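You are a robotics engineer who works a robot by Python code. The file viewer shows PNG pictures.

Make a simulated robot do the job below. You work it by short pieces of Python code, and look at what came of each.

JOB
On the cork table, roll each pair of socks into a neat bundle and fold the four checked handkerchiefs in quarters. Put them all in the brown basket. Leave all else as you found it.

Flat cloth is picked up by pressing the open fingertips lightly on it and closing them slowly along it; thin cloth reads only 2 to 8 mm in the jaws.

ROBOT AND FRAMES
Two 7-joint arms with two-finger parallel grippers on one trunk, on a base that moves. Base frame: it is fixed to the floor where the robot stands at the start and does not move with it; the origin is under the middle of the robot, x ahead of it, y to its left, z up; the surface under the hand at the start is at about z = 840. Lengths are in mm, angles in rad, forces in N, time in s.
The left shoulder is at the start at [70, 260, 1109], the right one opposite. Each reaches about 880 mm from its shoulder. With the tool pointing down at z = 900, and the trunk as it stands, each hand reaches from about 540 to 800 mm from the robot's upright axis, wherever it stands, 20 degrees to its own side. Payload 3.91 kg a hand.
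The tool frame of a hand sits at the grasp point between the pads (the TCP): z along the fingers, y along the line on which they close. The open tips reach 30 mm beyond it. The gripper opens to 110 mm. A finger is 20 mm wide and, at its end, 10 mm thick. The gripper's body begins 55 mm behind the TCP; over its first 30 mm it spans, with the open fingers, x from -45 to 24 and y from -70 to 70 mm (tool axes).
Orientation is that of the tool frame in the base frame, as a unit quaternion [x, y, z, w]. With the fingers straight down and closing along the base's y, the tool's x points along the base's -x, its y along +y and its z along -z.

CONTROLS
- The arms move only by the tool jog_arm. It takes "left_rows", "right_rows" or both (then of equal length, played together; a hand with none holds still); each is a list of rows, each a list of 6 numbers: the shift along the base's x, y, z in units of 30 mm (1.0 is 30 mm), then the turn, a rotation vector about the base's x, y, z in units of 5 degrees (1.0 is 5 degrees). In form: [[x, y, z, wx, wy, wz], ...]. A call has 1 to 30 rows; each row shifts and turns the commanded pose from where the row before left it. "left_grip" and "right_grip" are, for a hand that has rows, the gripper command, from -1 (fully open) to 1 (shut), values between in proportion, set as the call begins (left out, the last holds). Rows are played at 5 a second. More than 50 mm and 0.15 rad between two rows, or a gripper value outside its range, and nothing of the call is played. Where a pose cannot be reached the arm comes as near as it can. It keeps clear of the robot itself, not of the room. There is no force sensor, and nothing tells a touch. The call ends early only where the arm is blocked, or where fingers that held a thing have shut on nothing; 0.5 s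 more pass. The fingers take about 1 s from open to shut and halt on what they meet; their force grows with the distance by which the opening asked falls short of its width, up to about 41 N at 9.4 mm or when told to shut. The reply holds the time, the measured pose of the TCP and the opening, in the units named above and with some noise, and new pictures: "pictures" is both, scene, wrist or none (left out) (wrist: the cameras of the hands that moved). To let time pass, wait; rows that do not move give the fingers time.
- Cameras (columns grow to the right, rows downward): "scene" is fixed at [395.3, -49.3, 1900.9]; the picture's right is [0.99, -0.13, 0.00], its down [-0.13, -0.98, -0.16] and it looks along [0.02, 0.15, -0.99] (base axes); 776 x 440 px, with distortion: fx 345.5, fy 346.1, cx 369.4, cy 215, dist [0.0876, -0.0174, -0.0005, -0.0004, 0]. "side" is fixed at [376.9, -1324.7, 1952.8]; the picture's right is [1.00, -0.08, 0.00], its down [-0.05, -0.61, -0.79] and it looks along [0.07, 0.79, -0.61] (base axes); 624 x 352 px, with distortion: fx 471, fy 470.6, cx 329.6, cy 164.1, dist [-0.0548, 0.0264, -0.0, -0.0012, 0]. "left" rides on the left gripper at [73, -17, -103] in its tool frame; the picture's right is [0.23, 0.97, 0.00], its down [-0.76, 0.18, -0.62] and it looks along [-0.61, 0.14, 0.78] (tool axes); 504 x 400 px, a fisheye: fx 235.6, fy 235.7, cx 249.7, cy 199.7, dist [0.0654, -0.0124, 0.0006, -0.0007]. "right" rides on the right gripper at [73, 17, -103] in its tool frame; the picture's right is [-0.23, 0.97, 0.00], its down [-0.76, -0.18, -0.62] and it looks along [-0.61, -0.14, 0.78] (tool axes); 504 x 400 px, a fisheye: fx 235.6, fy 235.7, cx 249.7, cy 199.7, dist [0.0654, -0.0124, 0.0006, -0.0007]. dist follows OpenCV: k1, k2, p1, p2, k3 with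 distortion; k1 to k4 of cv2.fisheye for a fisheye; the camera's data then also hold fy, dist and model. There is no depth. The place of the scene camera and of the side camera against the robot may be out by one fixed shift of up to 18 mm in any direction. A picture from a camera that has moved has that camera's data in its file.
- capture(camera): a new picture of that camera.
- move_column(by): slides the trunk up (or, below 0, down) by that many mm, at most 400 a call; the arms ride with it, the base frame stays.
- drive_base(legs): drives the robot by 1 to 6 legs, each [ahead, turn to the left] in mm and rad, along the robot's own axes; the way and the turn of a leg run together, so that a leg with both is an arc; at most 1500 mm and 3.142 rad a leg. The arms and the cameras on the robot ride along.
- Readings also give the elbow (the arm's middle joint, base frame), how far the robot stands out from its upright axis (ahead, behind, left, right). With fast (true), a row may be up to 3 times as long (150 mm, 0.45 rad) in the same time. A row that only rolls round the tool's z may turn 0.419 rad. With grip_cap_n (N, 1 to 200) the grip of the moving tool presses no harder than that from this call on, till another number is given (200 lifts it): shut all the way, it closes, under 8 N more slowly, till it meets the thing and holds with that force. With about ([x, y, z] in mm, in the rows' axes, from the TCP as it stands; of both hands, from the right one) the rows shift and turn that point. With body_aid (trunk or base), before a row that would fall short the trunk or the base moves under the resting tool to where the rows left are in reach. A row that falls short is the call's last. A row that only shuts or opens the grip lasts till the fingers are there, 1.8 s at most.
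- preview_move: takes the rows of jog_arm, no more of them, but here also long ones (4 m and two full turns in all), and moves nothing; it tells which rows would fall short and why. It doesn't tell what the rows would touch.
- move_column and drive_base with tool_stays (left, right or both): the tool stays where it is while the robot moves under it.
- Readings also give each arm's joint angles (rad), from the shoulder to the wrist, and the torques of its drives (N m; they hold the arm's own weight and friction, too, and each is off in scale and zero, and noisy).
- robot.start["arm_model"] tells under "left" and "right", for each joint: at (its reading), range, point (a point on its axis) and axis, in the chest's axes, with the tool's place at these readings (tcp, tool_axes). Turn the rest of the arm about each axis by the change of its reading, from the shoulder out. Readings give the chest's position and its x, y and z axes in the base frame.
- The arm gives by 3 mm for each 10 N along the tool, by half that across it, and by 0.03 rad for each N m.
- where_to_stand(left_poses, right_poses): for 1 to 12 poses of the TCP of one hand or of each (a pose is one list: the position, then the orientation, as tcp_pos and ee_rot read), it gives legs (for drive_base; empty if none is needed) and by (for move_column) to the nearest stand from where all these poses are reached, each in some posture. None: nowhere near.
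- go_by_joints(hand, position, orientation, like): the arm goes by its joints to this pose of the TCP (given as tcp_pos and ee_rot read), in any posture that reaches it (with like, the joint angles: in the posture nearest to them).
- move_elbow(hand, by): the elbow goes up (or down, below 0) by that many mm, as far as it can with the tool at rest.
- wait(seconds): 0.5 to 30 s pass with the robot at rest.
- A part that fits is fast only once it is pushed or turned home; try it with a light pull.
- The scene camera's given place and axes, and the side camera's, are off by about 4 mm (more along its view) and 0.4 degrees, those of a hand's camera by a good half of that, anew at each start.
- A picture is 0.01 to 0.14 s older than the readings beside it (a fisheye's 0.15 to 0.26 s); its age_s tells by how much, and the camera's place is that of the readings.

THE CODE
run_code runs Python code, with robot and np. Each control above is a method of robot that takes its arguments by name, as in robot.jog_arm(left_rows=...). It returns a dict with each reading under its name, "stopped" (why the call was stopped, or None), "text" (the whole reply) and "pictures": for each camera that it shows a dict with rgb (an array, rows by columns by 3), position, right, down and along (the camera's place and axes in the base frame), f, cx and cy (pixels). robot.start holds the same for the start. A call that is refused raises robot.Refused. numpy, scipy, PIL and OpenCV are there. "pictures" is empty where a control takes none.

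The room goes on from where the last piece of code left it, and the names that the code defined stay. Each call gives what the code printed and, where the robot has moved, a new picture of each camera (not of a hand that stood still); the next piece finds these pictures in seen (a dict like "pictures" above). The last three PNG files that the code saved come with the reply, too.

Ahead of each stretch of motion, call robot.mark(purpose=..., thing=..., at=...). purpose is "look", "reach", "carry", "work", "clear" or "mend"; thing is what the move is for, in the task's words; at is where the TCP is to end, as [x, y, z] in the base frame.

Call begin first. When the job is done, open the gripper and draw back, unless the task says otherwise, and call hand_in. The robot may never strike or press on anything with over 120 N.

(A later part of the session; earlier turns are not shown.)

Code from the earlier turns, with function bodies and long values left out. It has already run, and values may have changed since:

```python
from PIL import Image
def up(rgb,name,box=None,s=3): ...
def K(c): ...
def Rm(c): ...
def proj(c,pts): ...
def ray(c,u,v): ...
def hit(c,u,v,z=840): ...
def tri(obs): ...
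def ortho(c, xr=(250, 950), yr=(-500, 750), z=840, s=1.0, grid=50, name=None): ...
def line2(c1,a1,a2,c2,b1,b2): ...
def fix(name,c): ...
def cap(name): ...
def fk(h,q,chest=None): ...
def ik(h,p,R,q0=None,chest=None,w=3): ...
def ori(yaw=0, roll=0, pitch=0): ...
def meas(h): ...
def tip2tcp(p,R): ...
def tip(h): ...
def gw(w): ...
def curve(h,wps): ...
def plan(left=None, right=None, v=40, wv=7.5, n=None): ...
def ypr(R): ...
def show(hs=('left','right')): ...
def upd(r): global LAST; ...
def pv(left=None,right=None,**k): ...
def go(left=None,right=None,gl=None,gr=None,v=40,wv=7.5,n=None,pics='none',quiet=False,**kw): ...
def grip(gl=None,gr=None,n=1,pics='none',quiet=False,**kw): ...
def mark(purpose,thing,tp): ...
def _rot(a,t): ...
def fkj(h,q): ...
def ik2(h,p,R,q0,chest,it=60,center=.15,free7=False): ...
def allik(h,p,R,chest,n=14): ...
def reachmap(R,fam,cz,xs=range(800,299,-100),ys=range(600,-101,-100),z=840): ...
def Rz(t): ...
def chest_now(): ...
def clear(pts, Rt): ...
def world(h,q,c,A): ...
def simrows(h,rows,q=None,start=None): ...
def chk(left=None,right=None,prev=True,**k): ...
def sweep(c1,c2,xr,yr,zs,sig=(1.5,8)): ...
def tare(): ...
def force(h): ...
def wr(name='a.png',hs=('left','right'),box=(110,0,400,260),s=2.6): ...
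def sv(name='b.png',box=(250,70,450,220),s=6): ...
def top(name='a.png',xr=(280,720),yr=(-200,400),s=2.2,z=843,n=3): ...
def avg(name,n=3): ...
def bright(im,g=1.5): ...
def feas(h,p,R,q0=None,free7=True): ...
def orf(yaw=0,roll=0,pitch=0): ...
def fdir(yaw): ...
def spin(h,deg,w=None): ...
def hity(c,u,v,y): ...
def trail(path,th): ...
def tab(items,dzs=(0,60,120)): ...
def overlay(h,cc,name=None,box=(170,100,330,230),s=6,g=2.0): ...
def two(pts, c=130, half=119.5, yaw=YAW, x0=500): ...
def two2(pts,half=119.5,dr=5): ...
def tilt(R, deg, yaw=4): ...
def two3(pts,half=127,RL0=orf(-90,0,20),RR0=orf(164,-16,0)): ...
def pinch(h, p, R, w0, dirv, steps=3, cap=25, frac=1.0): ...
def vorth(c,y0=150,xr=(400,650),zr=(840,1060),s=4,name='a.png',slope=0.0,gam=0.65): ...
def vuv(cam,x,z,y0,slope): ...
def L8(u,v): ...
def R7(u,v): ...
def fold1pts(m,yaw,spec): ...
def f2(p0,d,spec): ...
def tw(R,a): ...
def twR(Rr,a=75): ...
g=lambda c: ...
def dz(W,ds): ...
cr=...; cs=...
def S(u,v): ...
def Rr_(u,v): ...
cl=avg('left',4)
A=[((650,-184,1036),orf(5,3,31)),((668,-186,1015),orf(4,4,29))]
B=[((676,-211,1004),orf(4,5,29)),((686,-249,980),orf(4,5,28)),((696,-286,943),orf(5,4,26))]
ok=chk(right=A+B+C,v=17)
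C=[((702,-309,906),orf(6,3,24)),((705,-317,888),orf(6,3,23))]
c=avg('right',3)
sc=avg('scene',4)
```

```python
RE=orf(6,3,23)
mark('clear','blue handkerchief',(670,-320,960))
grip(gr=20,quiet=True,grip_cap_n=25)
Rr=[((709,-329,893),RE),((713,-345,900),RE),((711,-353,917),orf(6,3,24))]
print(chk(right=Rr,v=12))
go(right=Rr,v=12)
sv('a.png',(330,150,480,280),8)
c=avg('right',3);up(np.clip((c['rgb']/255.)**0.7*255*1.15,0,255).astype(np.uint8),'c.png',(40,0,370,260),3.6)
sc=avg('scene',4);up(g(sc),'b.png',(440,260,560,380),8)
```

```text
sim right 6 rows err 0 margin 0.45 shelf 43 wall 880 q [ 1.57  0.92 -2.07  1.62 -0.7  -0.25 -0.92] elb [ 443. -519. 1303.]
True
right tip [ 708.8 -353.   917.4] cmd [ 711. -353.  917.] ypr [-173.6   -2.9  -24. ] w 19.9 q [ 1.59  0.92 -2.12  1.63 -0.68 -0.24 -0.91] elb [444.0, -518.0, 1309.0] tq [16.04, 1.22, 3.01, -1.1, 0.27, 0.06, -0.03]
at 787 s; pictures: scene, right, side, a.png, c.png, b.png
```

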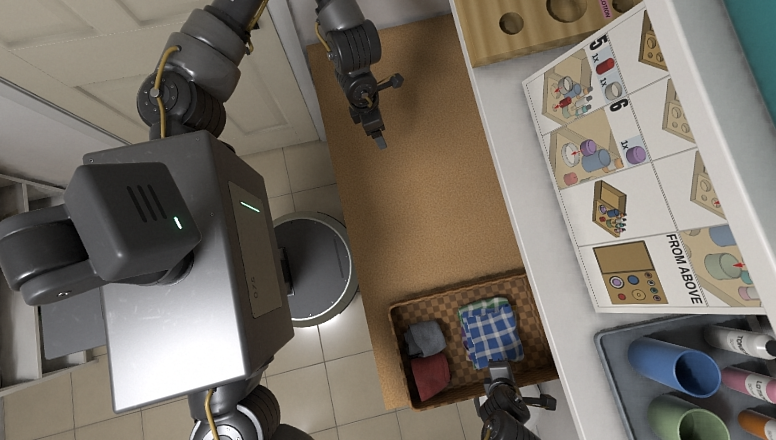

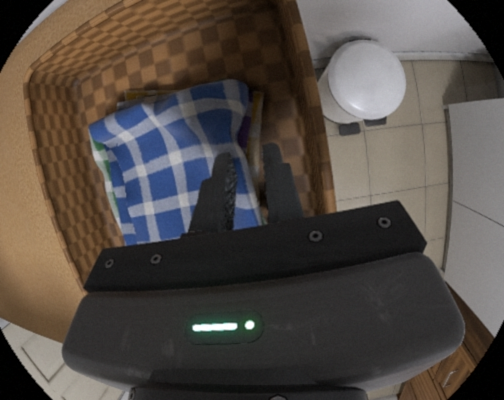

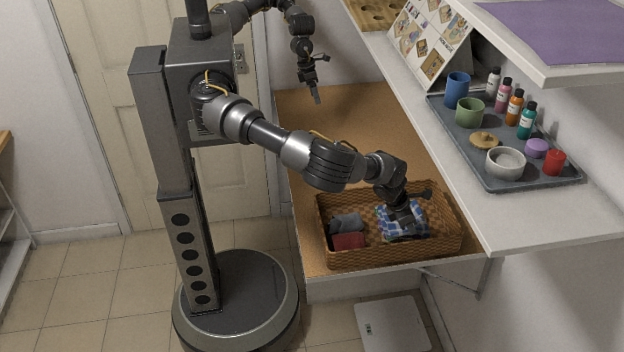

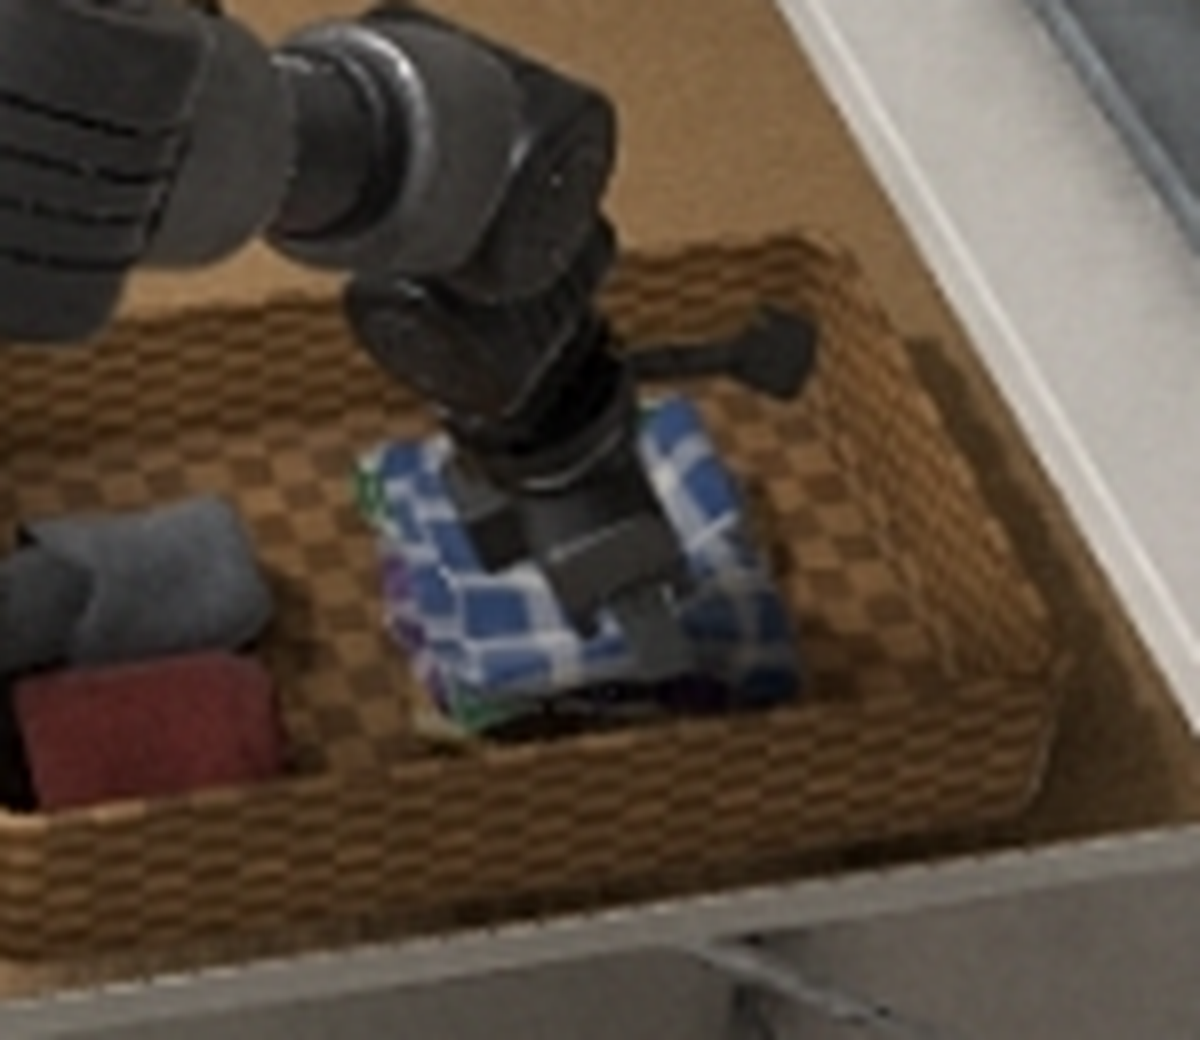

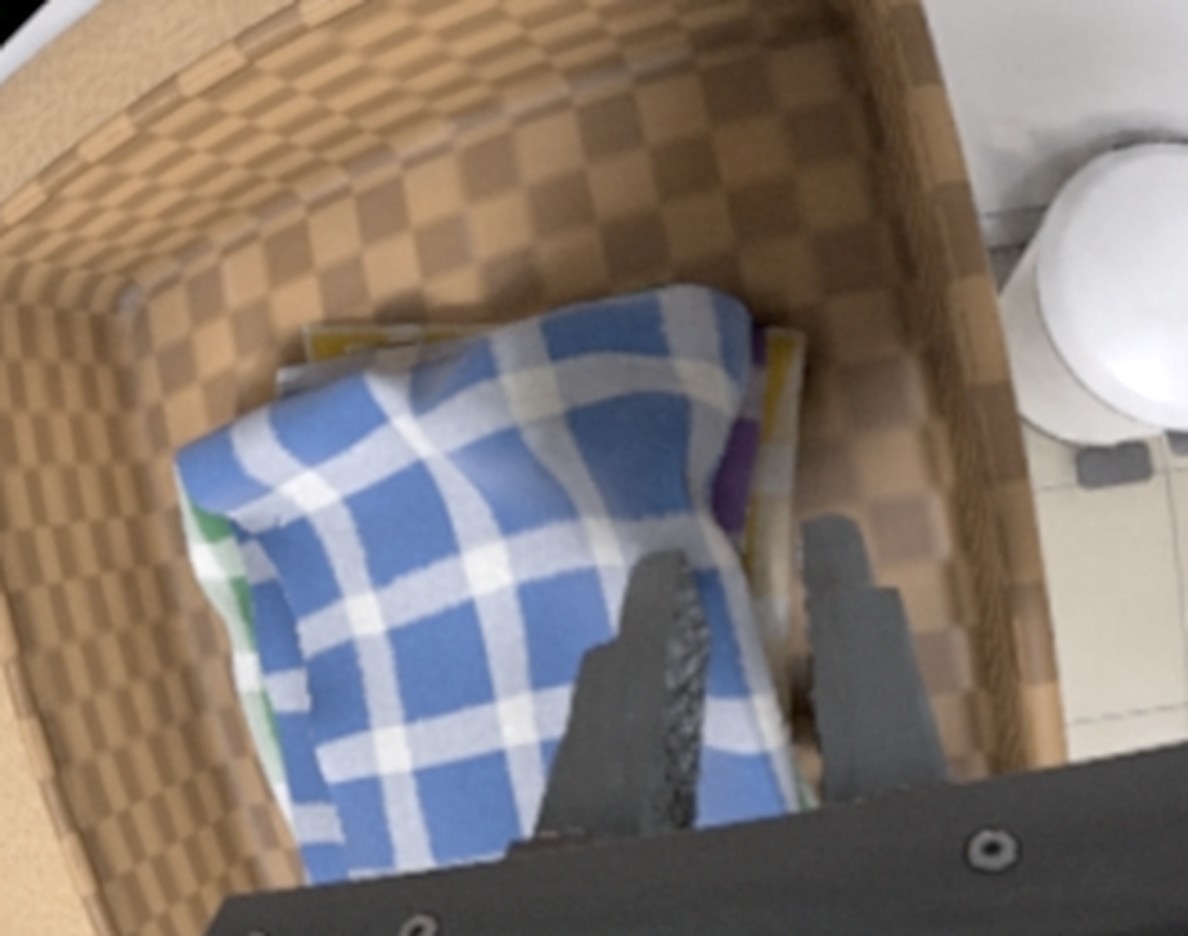

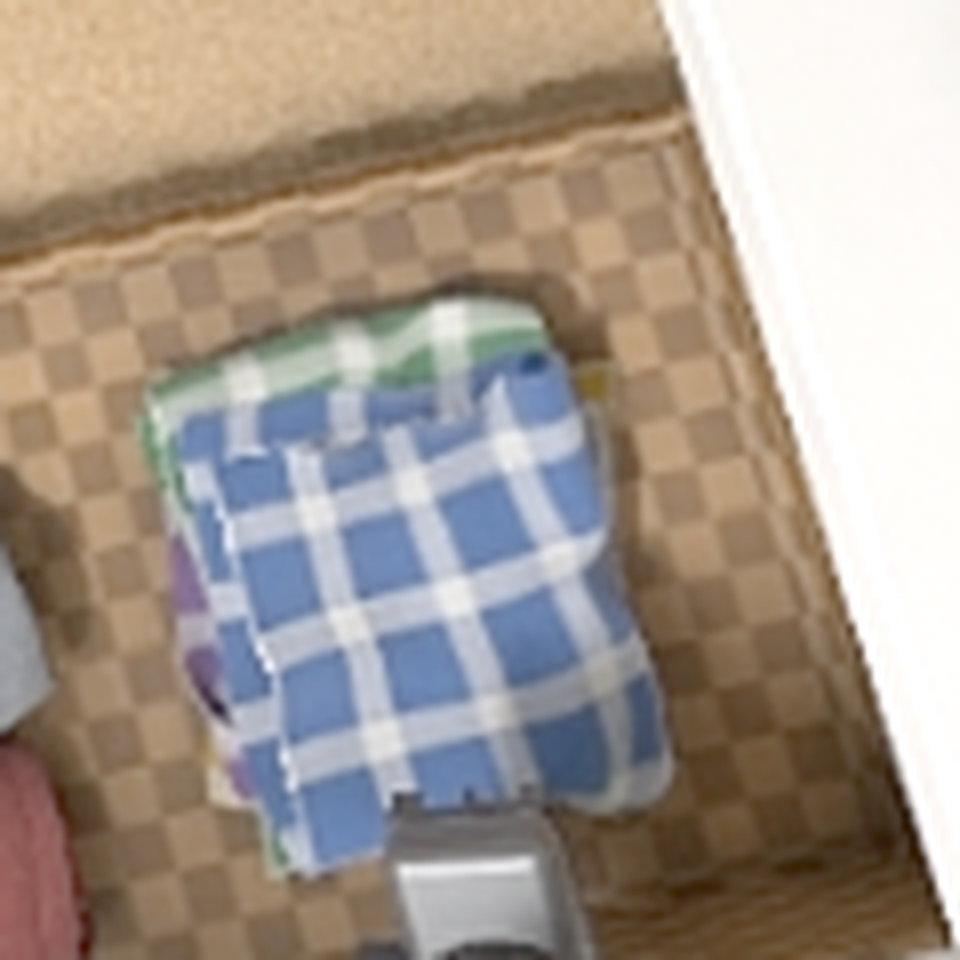

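```python
Rr=[((692,-345,955),orf(6,3,26)),((640,-305,990),orf(6,3,29)),((590,-270,1010),orf(6,3,30))]
ok=chk(right=Rr,v=26);print(ok)
if ok:
    mark('clear','blue handkerchief',(470,-200,1030))
    go(right=Rr,gr=90,v=26)
    cr=avg('right',5);cs=avg('side',5)
    up(np.clip((cr['rgb']/255.)**0.7*255*1.15,0,255).astype(np.uint8),'b.png',(90,0,420,260),3.8)
    up(np.clip((cs['rgb']/255.)**0.7*255*1.15,0,255).astype(np.uint8),'a.png',(310,160,480,280),8)
    ortho(cr,(560,860),(-430,-120),888,3.3,grid=20,name='c.png')
```

```text
sim right 8 rows err 0 margin 0.20 shelf 42 wall 880 q [ 1.77  0.94 -2.06  2.31 -1.04 -0.62 -0.31] elb [ 438. -523. 1353.]
True
right tip [ 588.4 -270.5 1011.1] cmd [ 590. -270. 1010.] ypr [-173.5   -2.9  -30. ] w 89.7 q [ 1.79  0.93 -2.1   2.32 -1.02 -0.62 -0.32] elb [437.0, -523.0, 1359.0] tq [12.55, -0.11, 2.61, -0.31, 0.13, -0.18, -0.03]
at 789 s; pictures: scene, right, side, b.png, a.png, c.png
```

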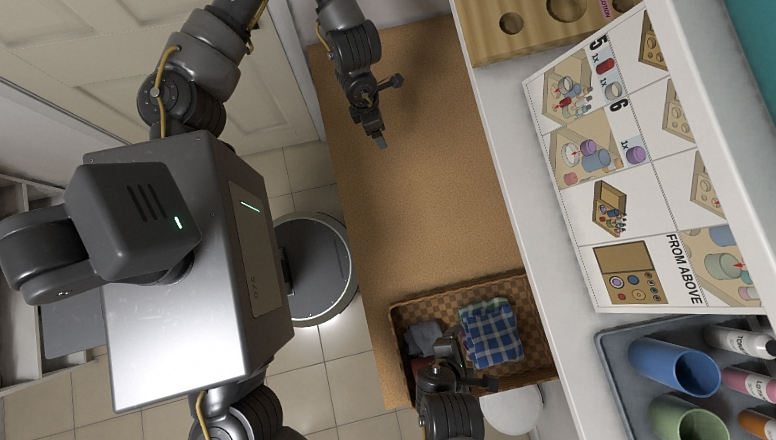

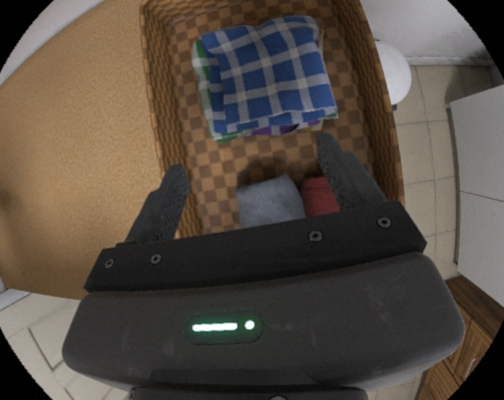

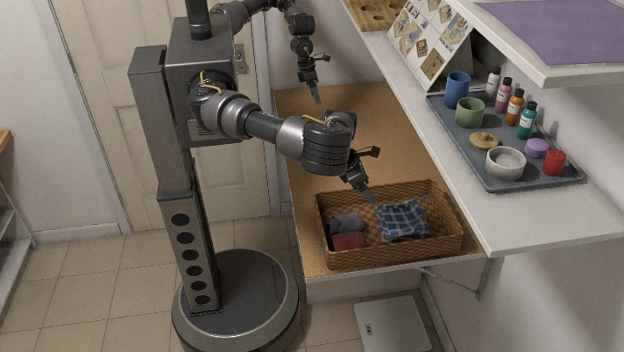

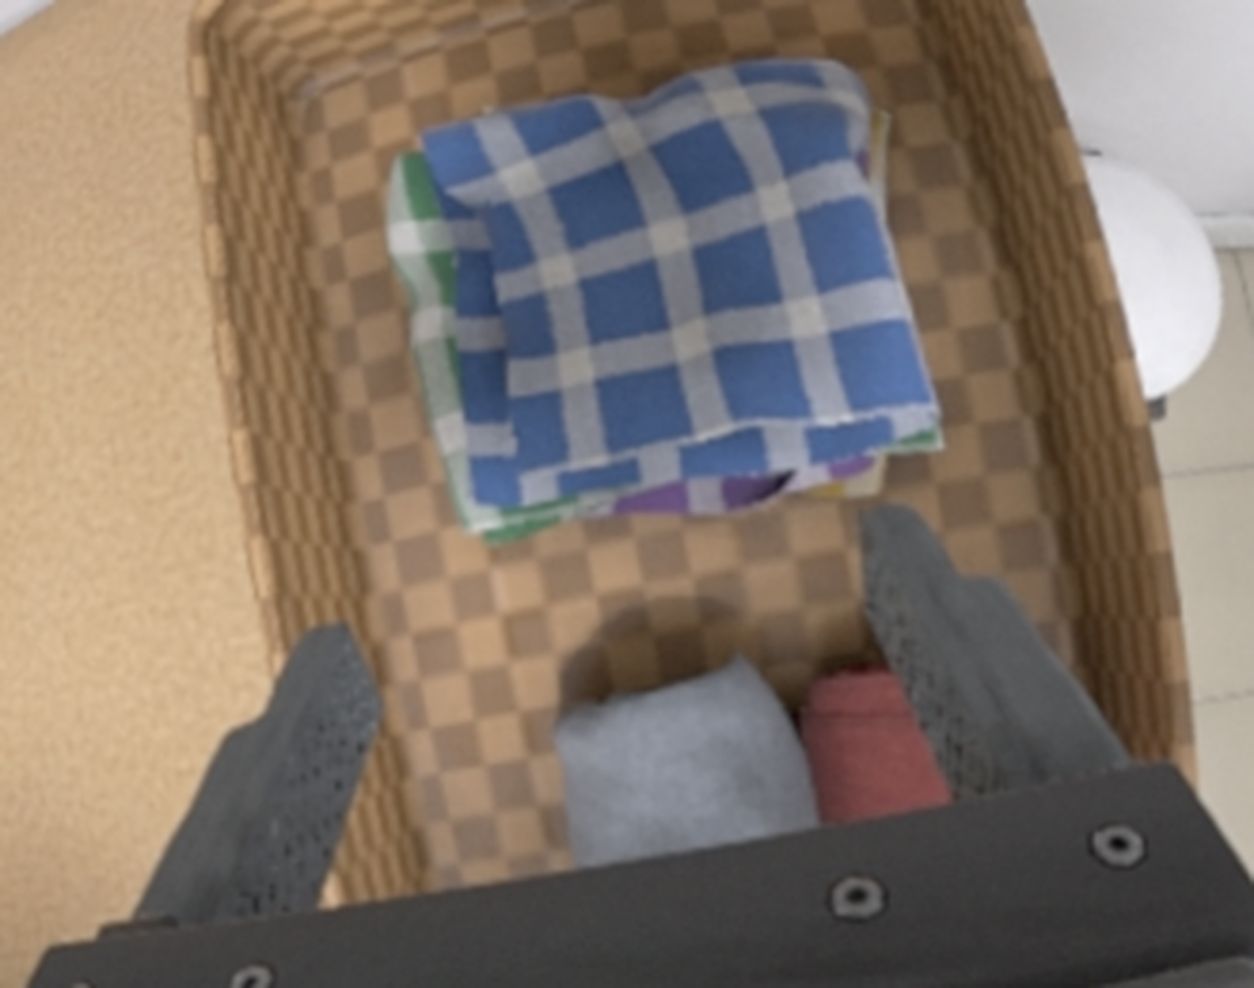

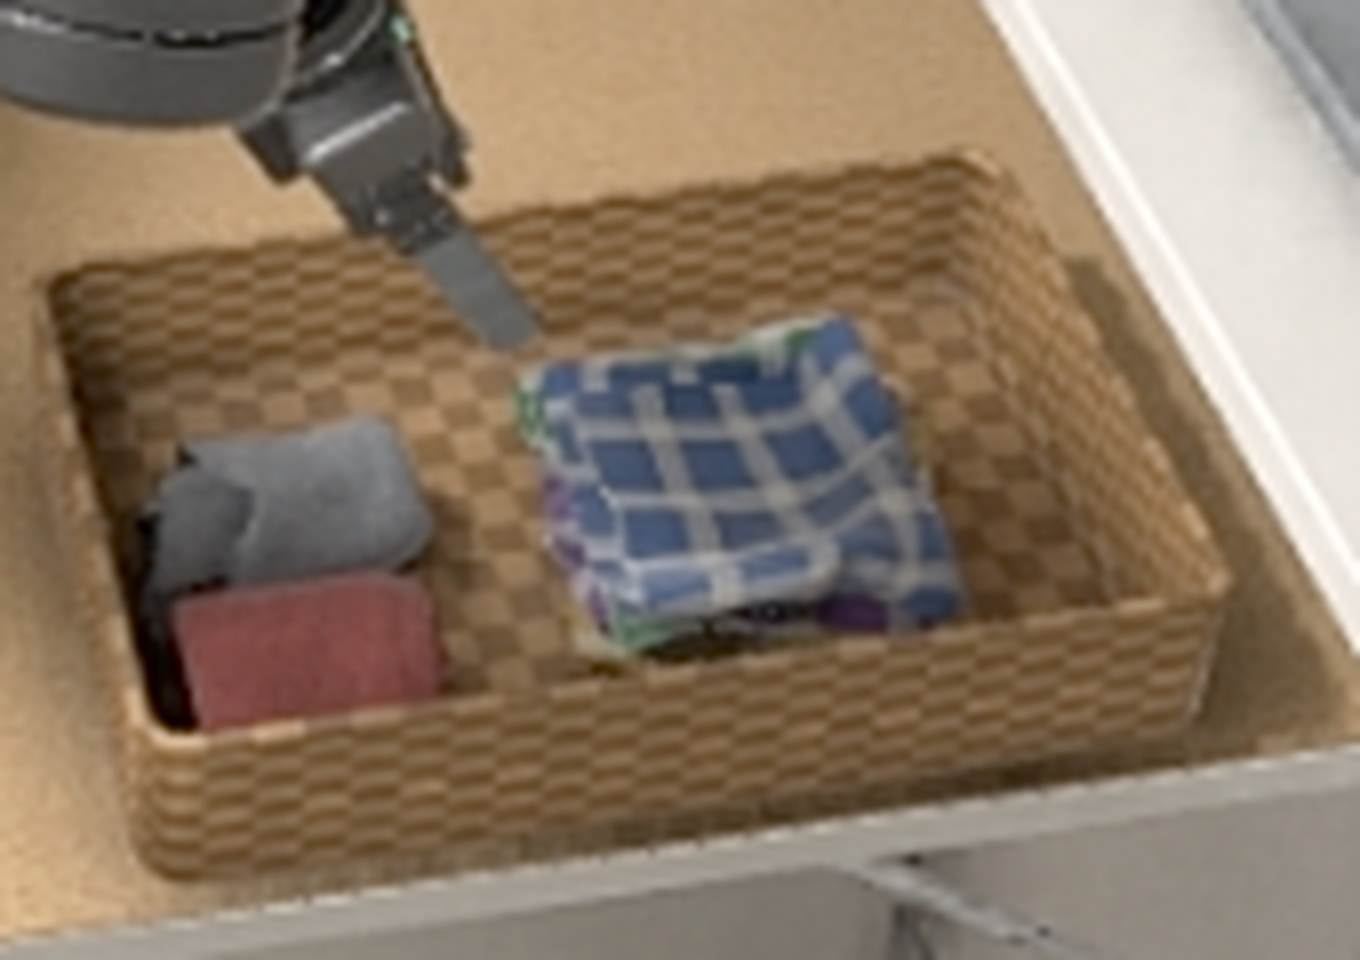

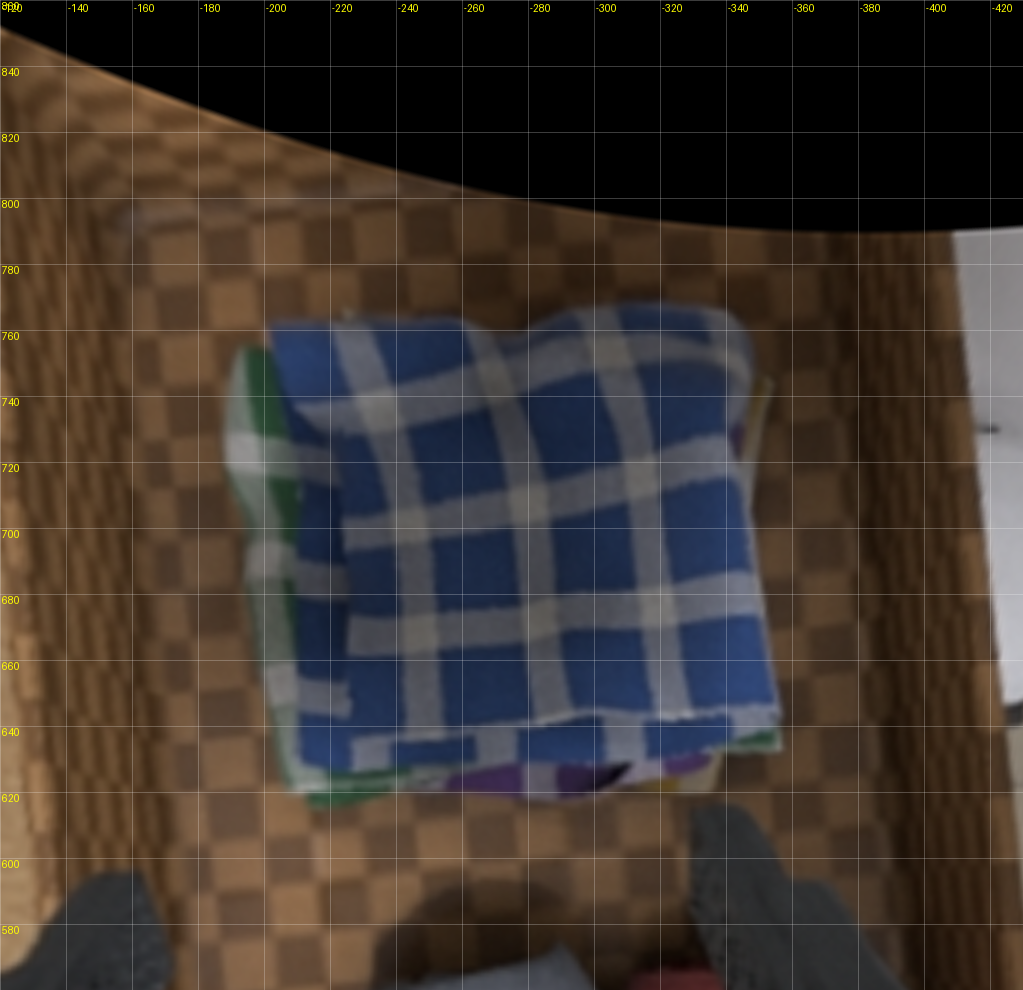

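```python
def S(u,v): return (cs,310+u/8,160+v/8)
def Rr_(u,v): return (cr,90+u/3.8,v/3.8)
for nm,a,b in [('far-left',S(845,322),Rr_(425,132)),('near-right',S(625,605),Rr_(935,408)),('top near-left',S(580,400),Rr_(520,475)),('c',S(765,440),Rr_(558,272)),('c2',S(690,505),Rr_(692,342))]:
    print(nm,tri([a,b]))
Rr=[((535,-200,1030),orf(6,6,24)),((480,-110,1040),orf(6,10,14))]
ok=chk(right=Rr,v=28);print(ok)
if ok:
    mark('clear','blue handkerchief',(480,-110,1040))
    go(right=Rr,v=28)
sc=avg('scene',5);cs=avg('side',5)
s0=robot.start['pictures']
Image.fromarray(np.vstack([s0['scene']['rgb'],sc['rgb']])).resize((1164,1320),Image.LANCZOS).save('a.png')
if 'side' in s0: Image.fromarray(np.vstack([s0['side']['rgb'],cs['rgb']])).resize((1123,1267),Image.LANCZOS).save('b.png')
up(np.clip((cs['rgb']/255.)**0.7*255*1.15,0,255).astype(np.uint8),'c.png',(310,160,480,280),8)
```

```text
far-left (array([ 759.3, -204.7,  893.1]), [1.5, 1.5])
near-right (array([ 641.6, -354.6,  893.1]), [2.0, 2.0])
top near-left (array([ 641.5, -224.9,  877.9]), [4.2, 4.2])
c (array([ 717.5, -238.6,  859.3]), [5.5, 5.5])
c2 (array([ 678.5, -283.6,  871.7]), [2.4, 2.4])
 sim right 9 rows err 0 margin 0.02 shelf 87 wall 741 q [ 1.92  0.4  -2.04  2.48 -1.06 -0.34  0.43] elb [ 517. -349. 1431.]
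True
right tip [ 478.4 -110.5 1040.9] cmd [ 480. -110. 1040.] ypr [-173.8   -9.9  -14.2] w 89.7 q [ 1.92  0.4  -2.03  2.49 -1.07 -0.34  0.44] elb [517.0, -348.0, 1430.0] tq [14.24, 0.18, 2.35, -0.7, -0.14, -0.07, -0.02]
at 791 s; pictures: scene, right, side, a.png, b.png, c.png
```

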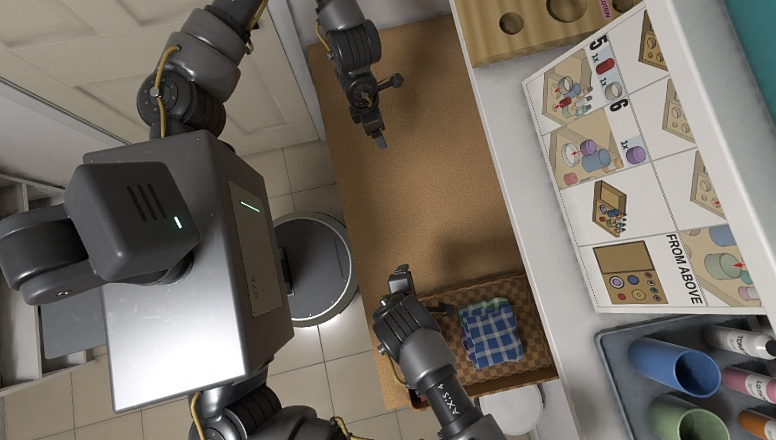

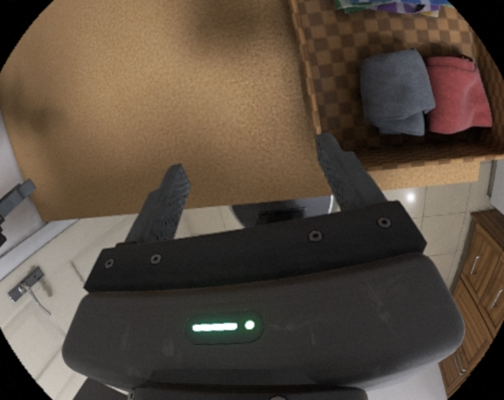

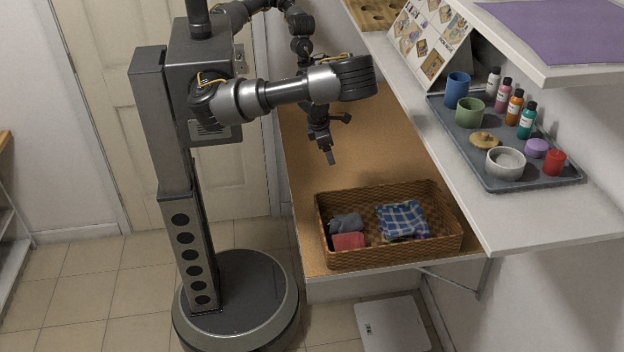

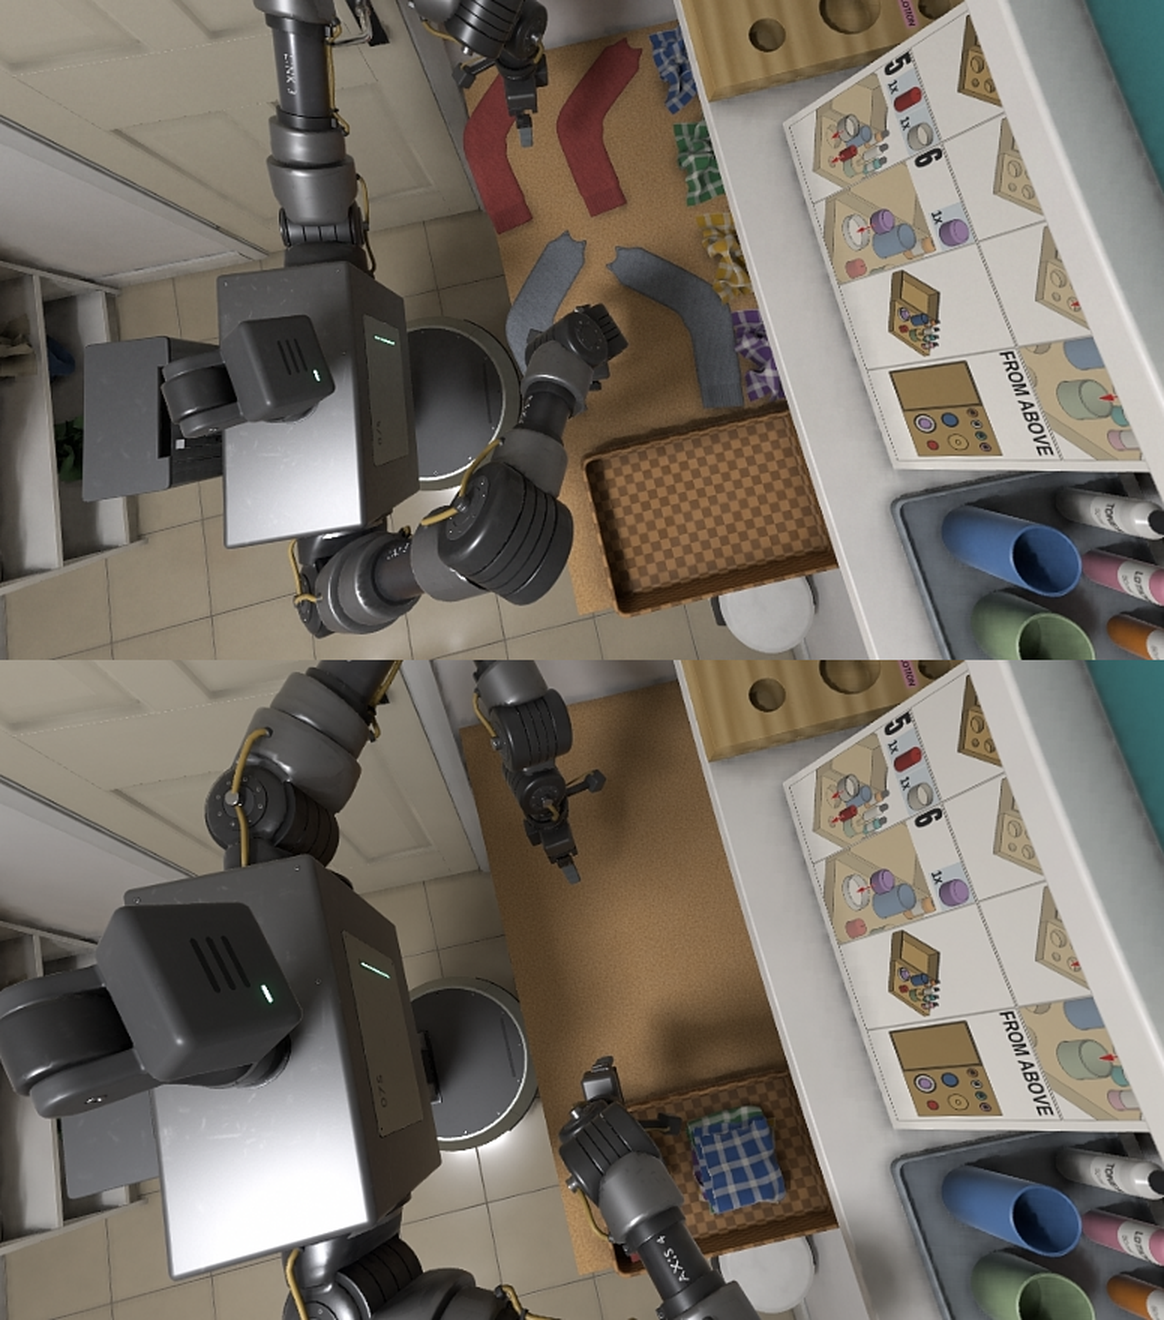

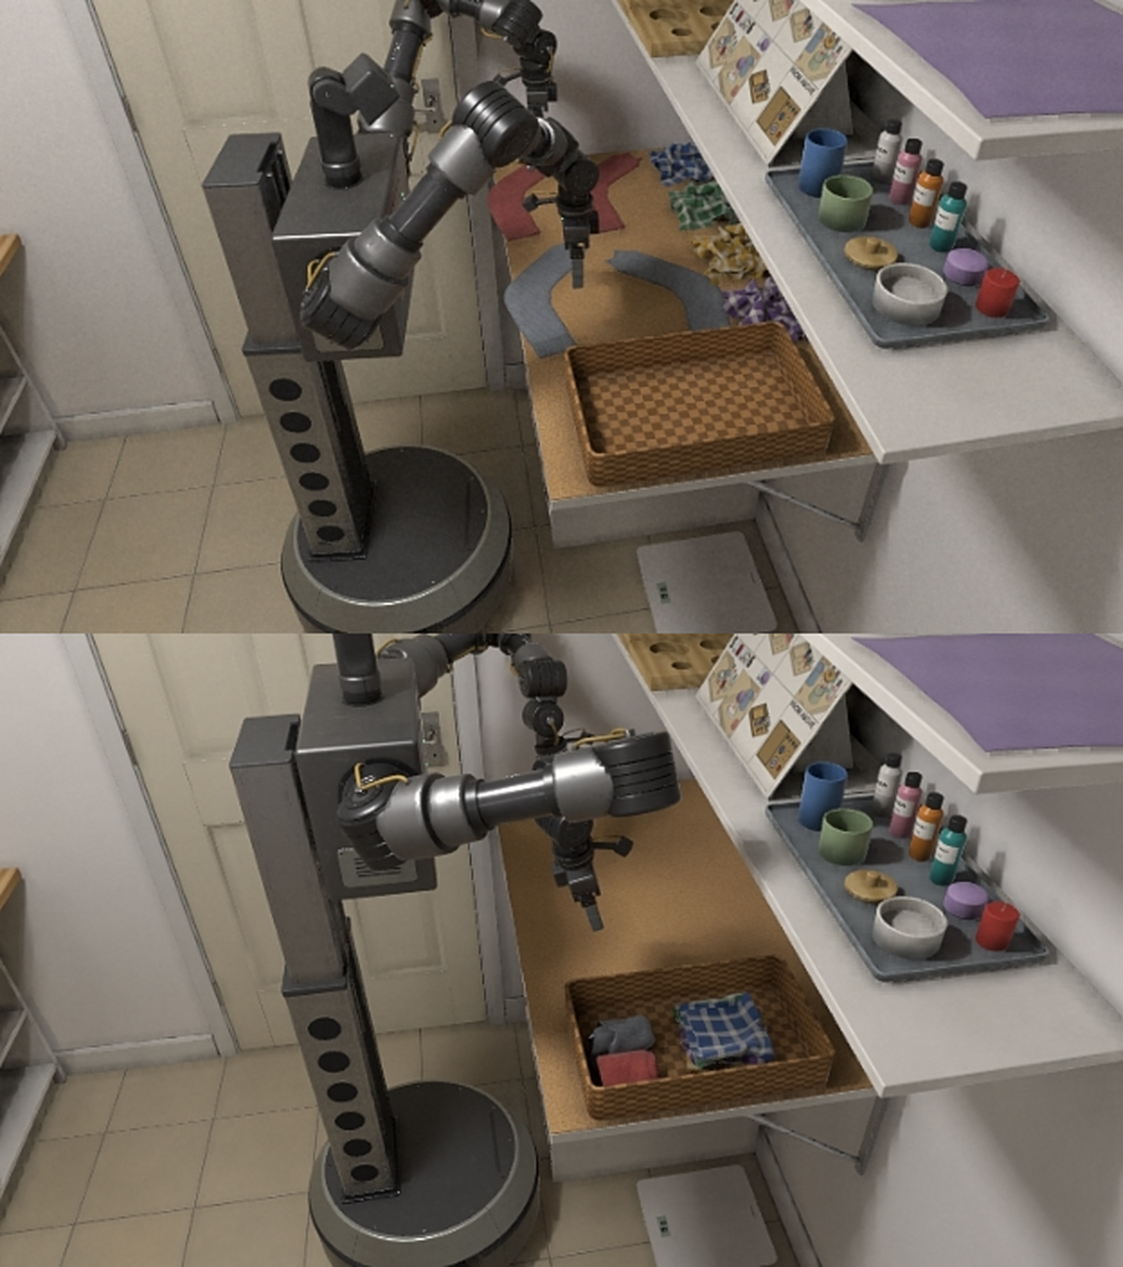

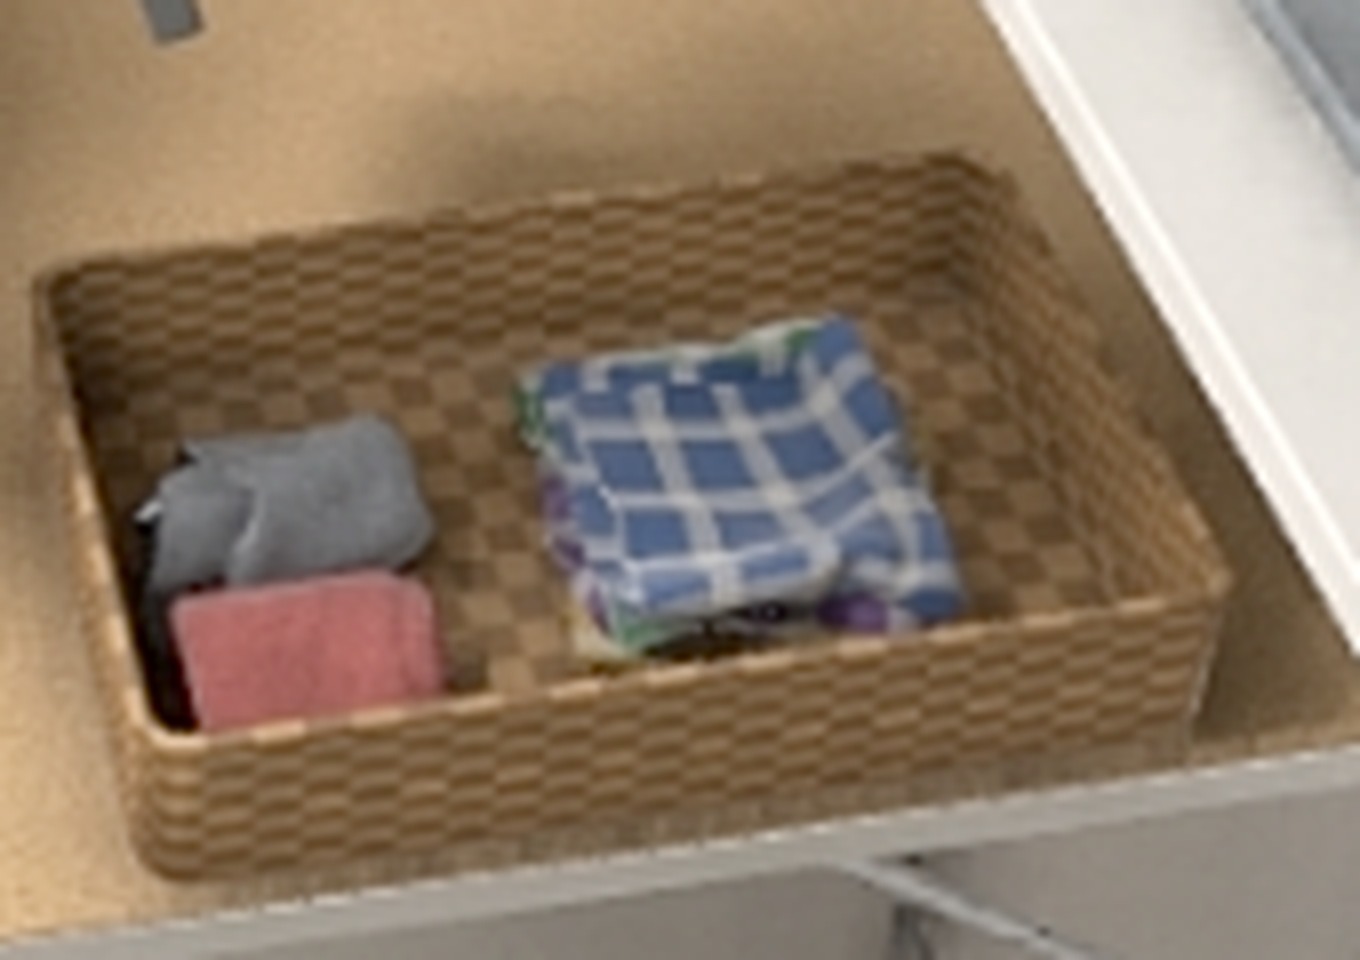

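```python
cr=avg('right',6)
up(np.clip((cr['rgb']/255.)**0.65*255*1.2,0,255).astype(np.uint8),'a.png',(330,10,504,165),7)
show()
```

```text
left tip [460.4 306.  998.1] cmd [ 460.  305. 1000.] ypr [-173.9   10.2  -11.9] w 90.0 q [ 1.72  0.93 -1.96  2.35 -1.1  -0.28 -0.21] elb [327.0, 566.0, 1347.0] tq [16.41, -0.24, 7.32, 0.87, 0.49, -0.3, 0.03]
right tip [ 478.4 -110.5 1040.9] cmd [ 480. -110. 1040.] ypr [-173.8   -9.9  -14.2] w 89.7 q [ 1.92  0.4  -2.03  2.49 -1.07 -0.34  0.44] elb [517.0, -348.0, 1430.0] tq [14.24, 0.18, 2.35, -0.7, -0.14, -0.07, -0.02]
at 791 s; pictures: a.png
```

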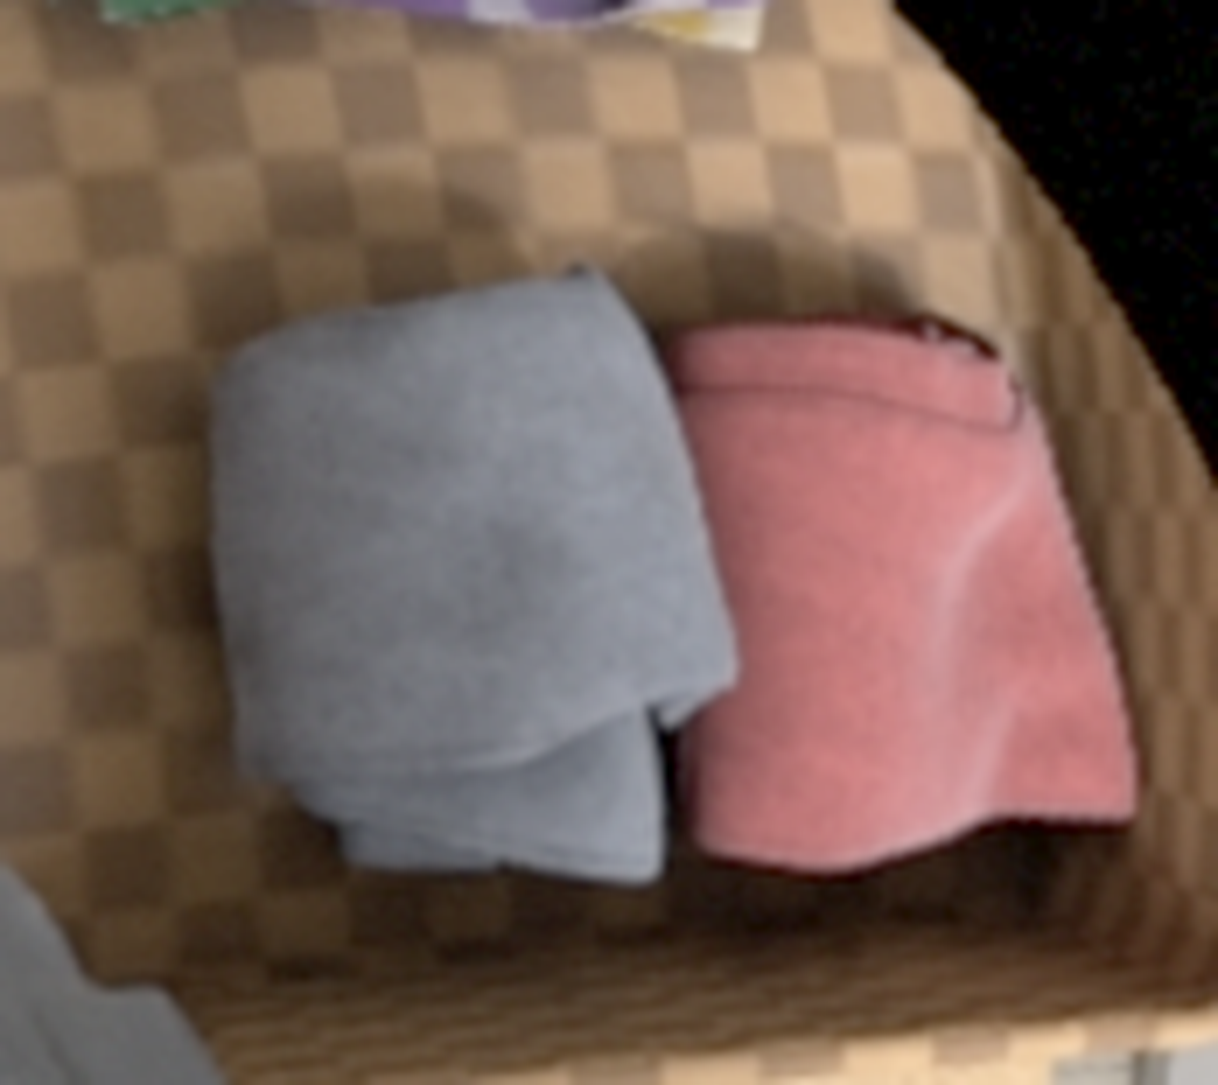

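Request:
hand_in()

```text
Handed in.
```

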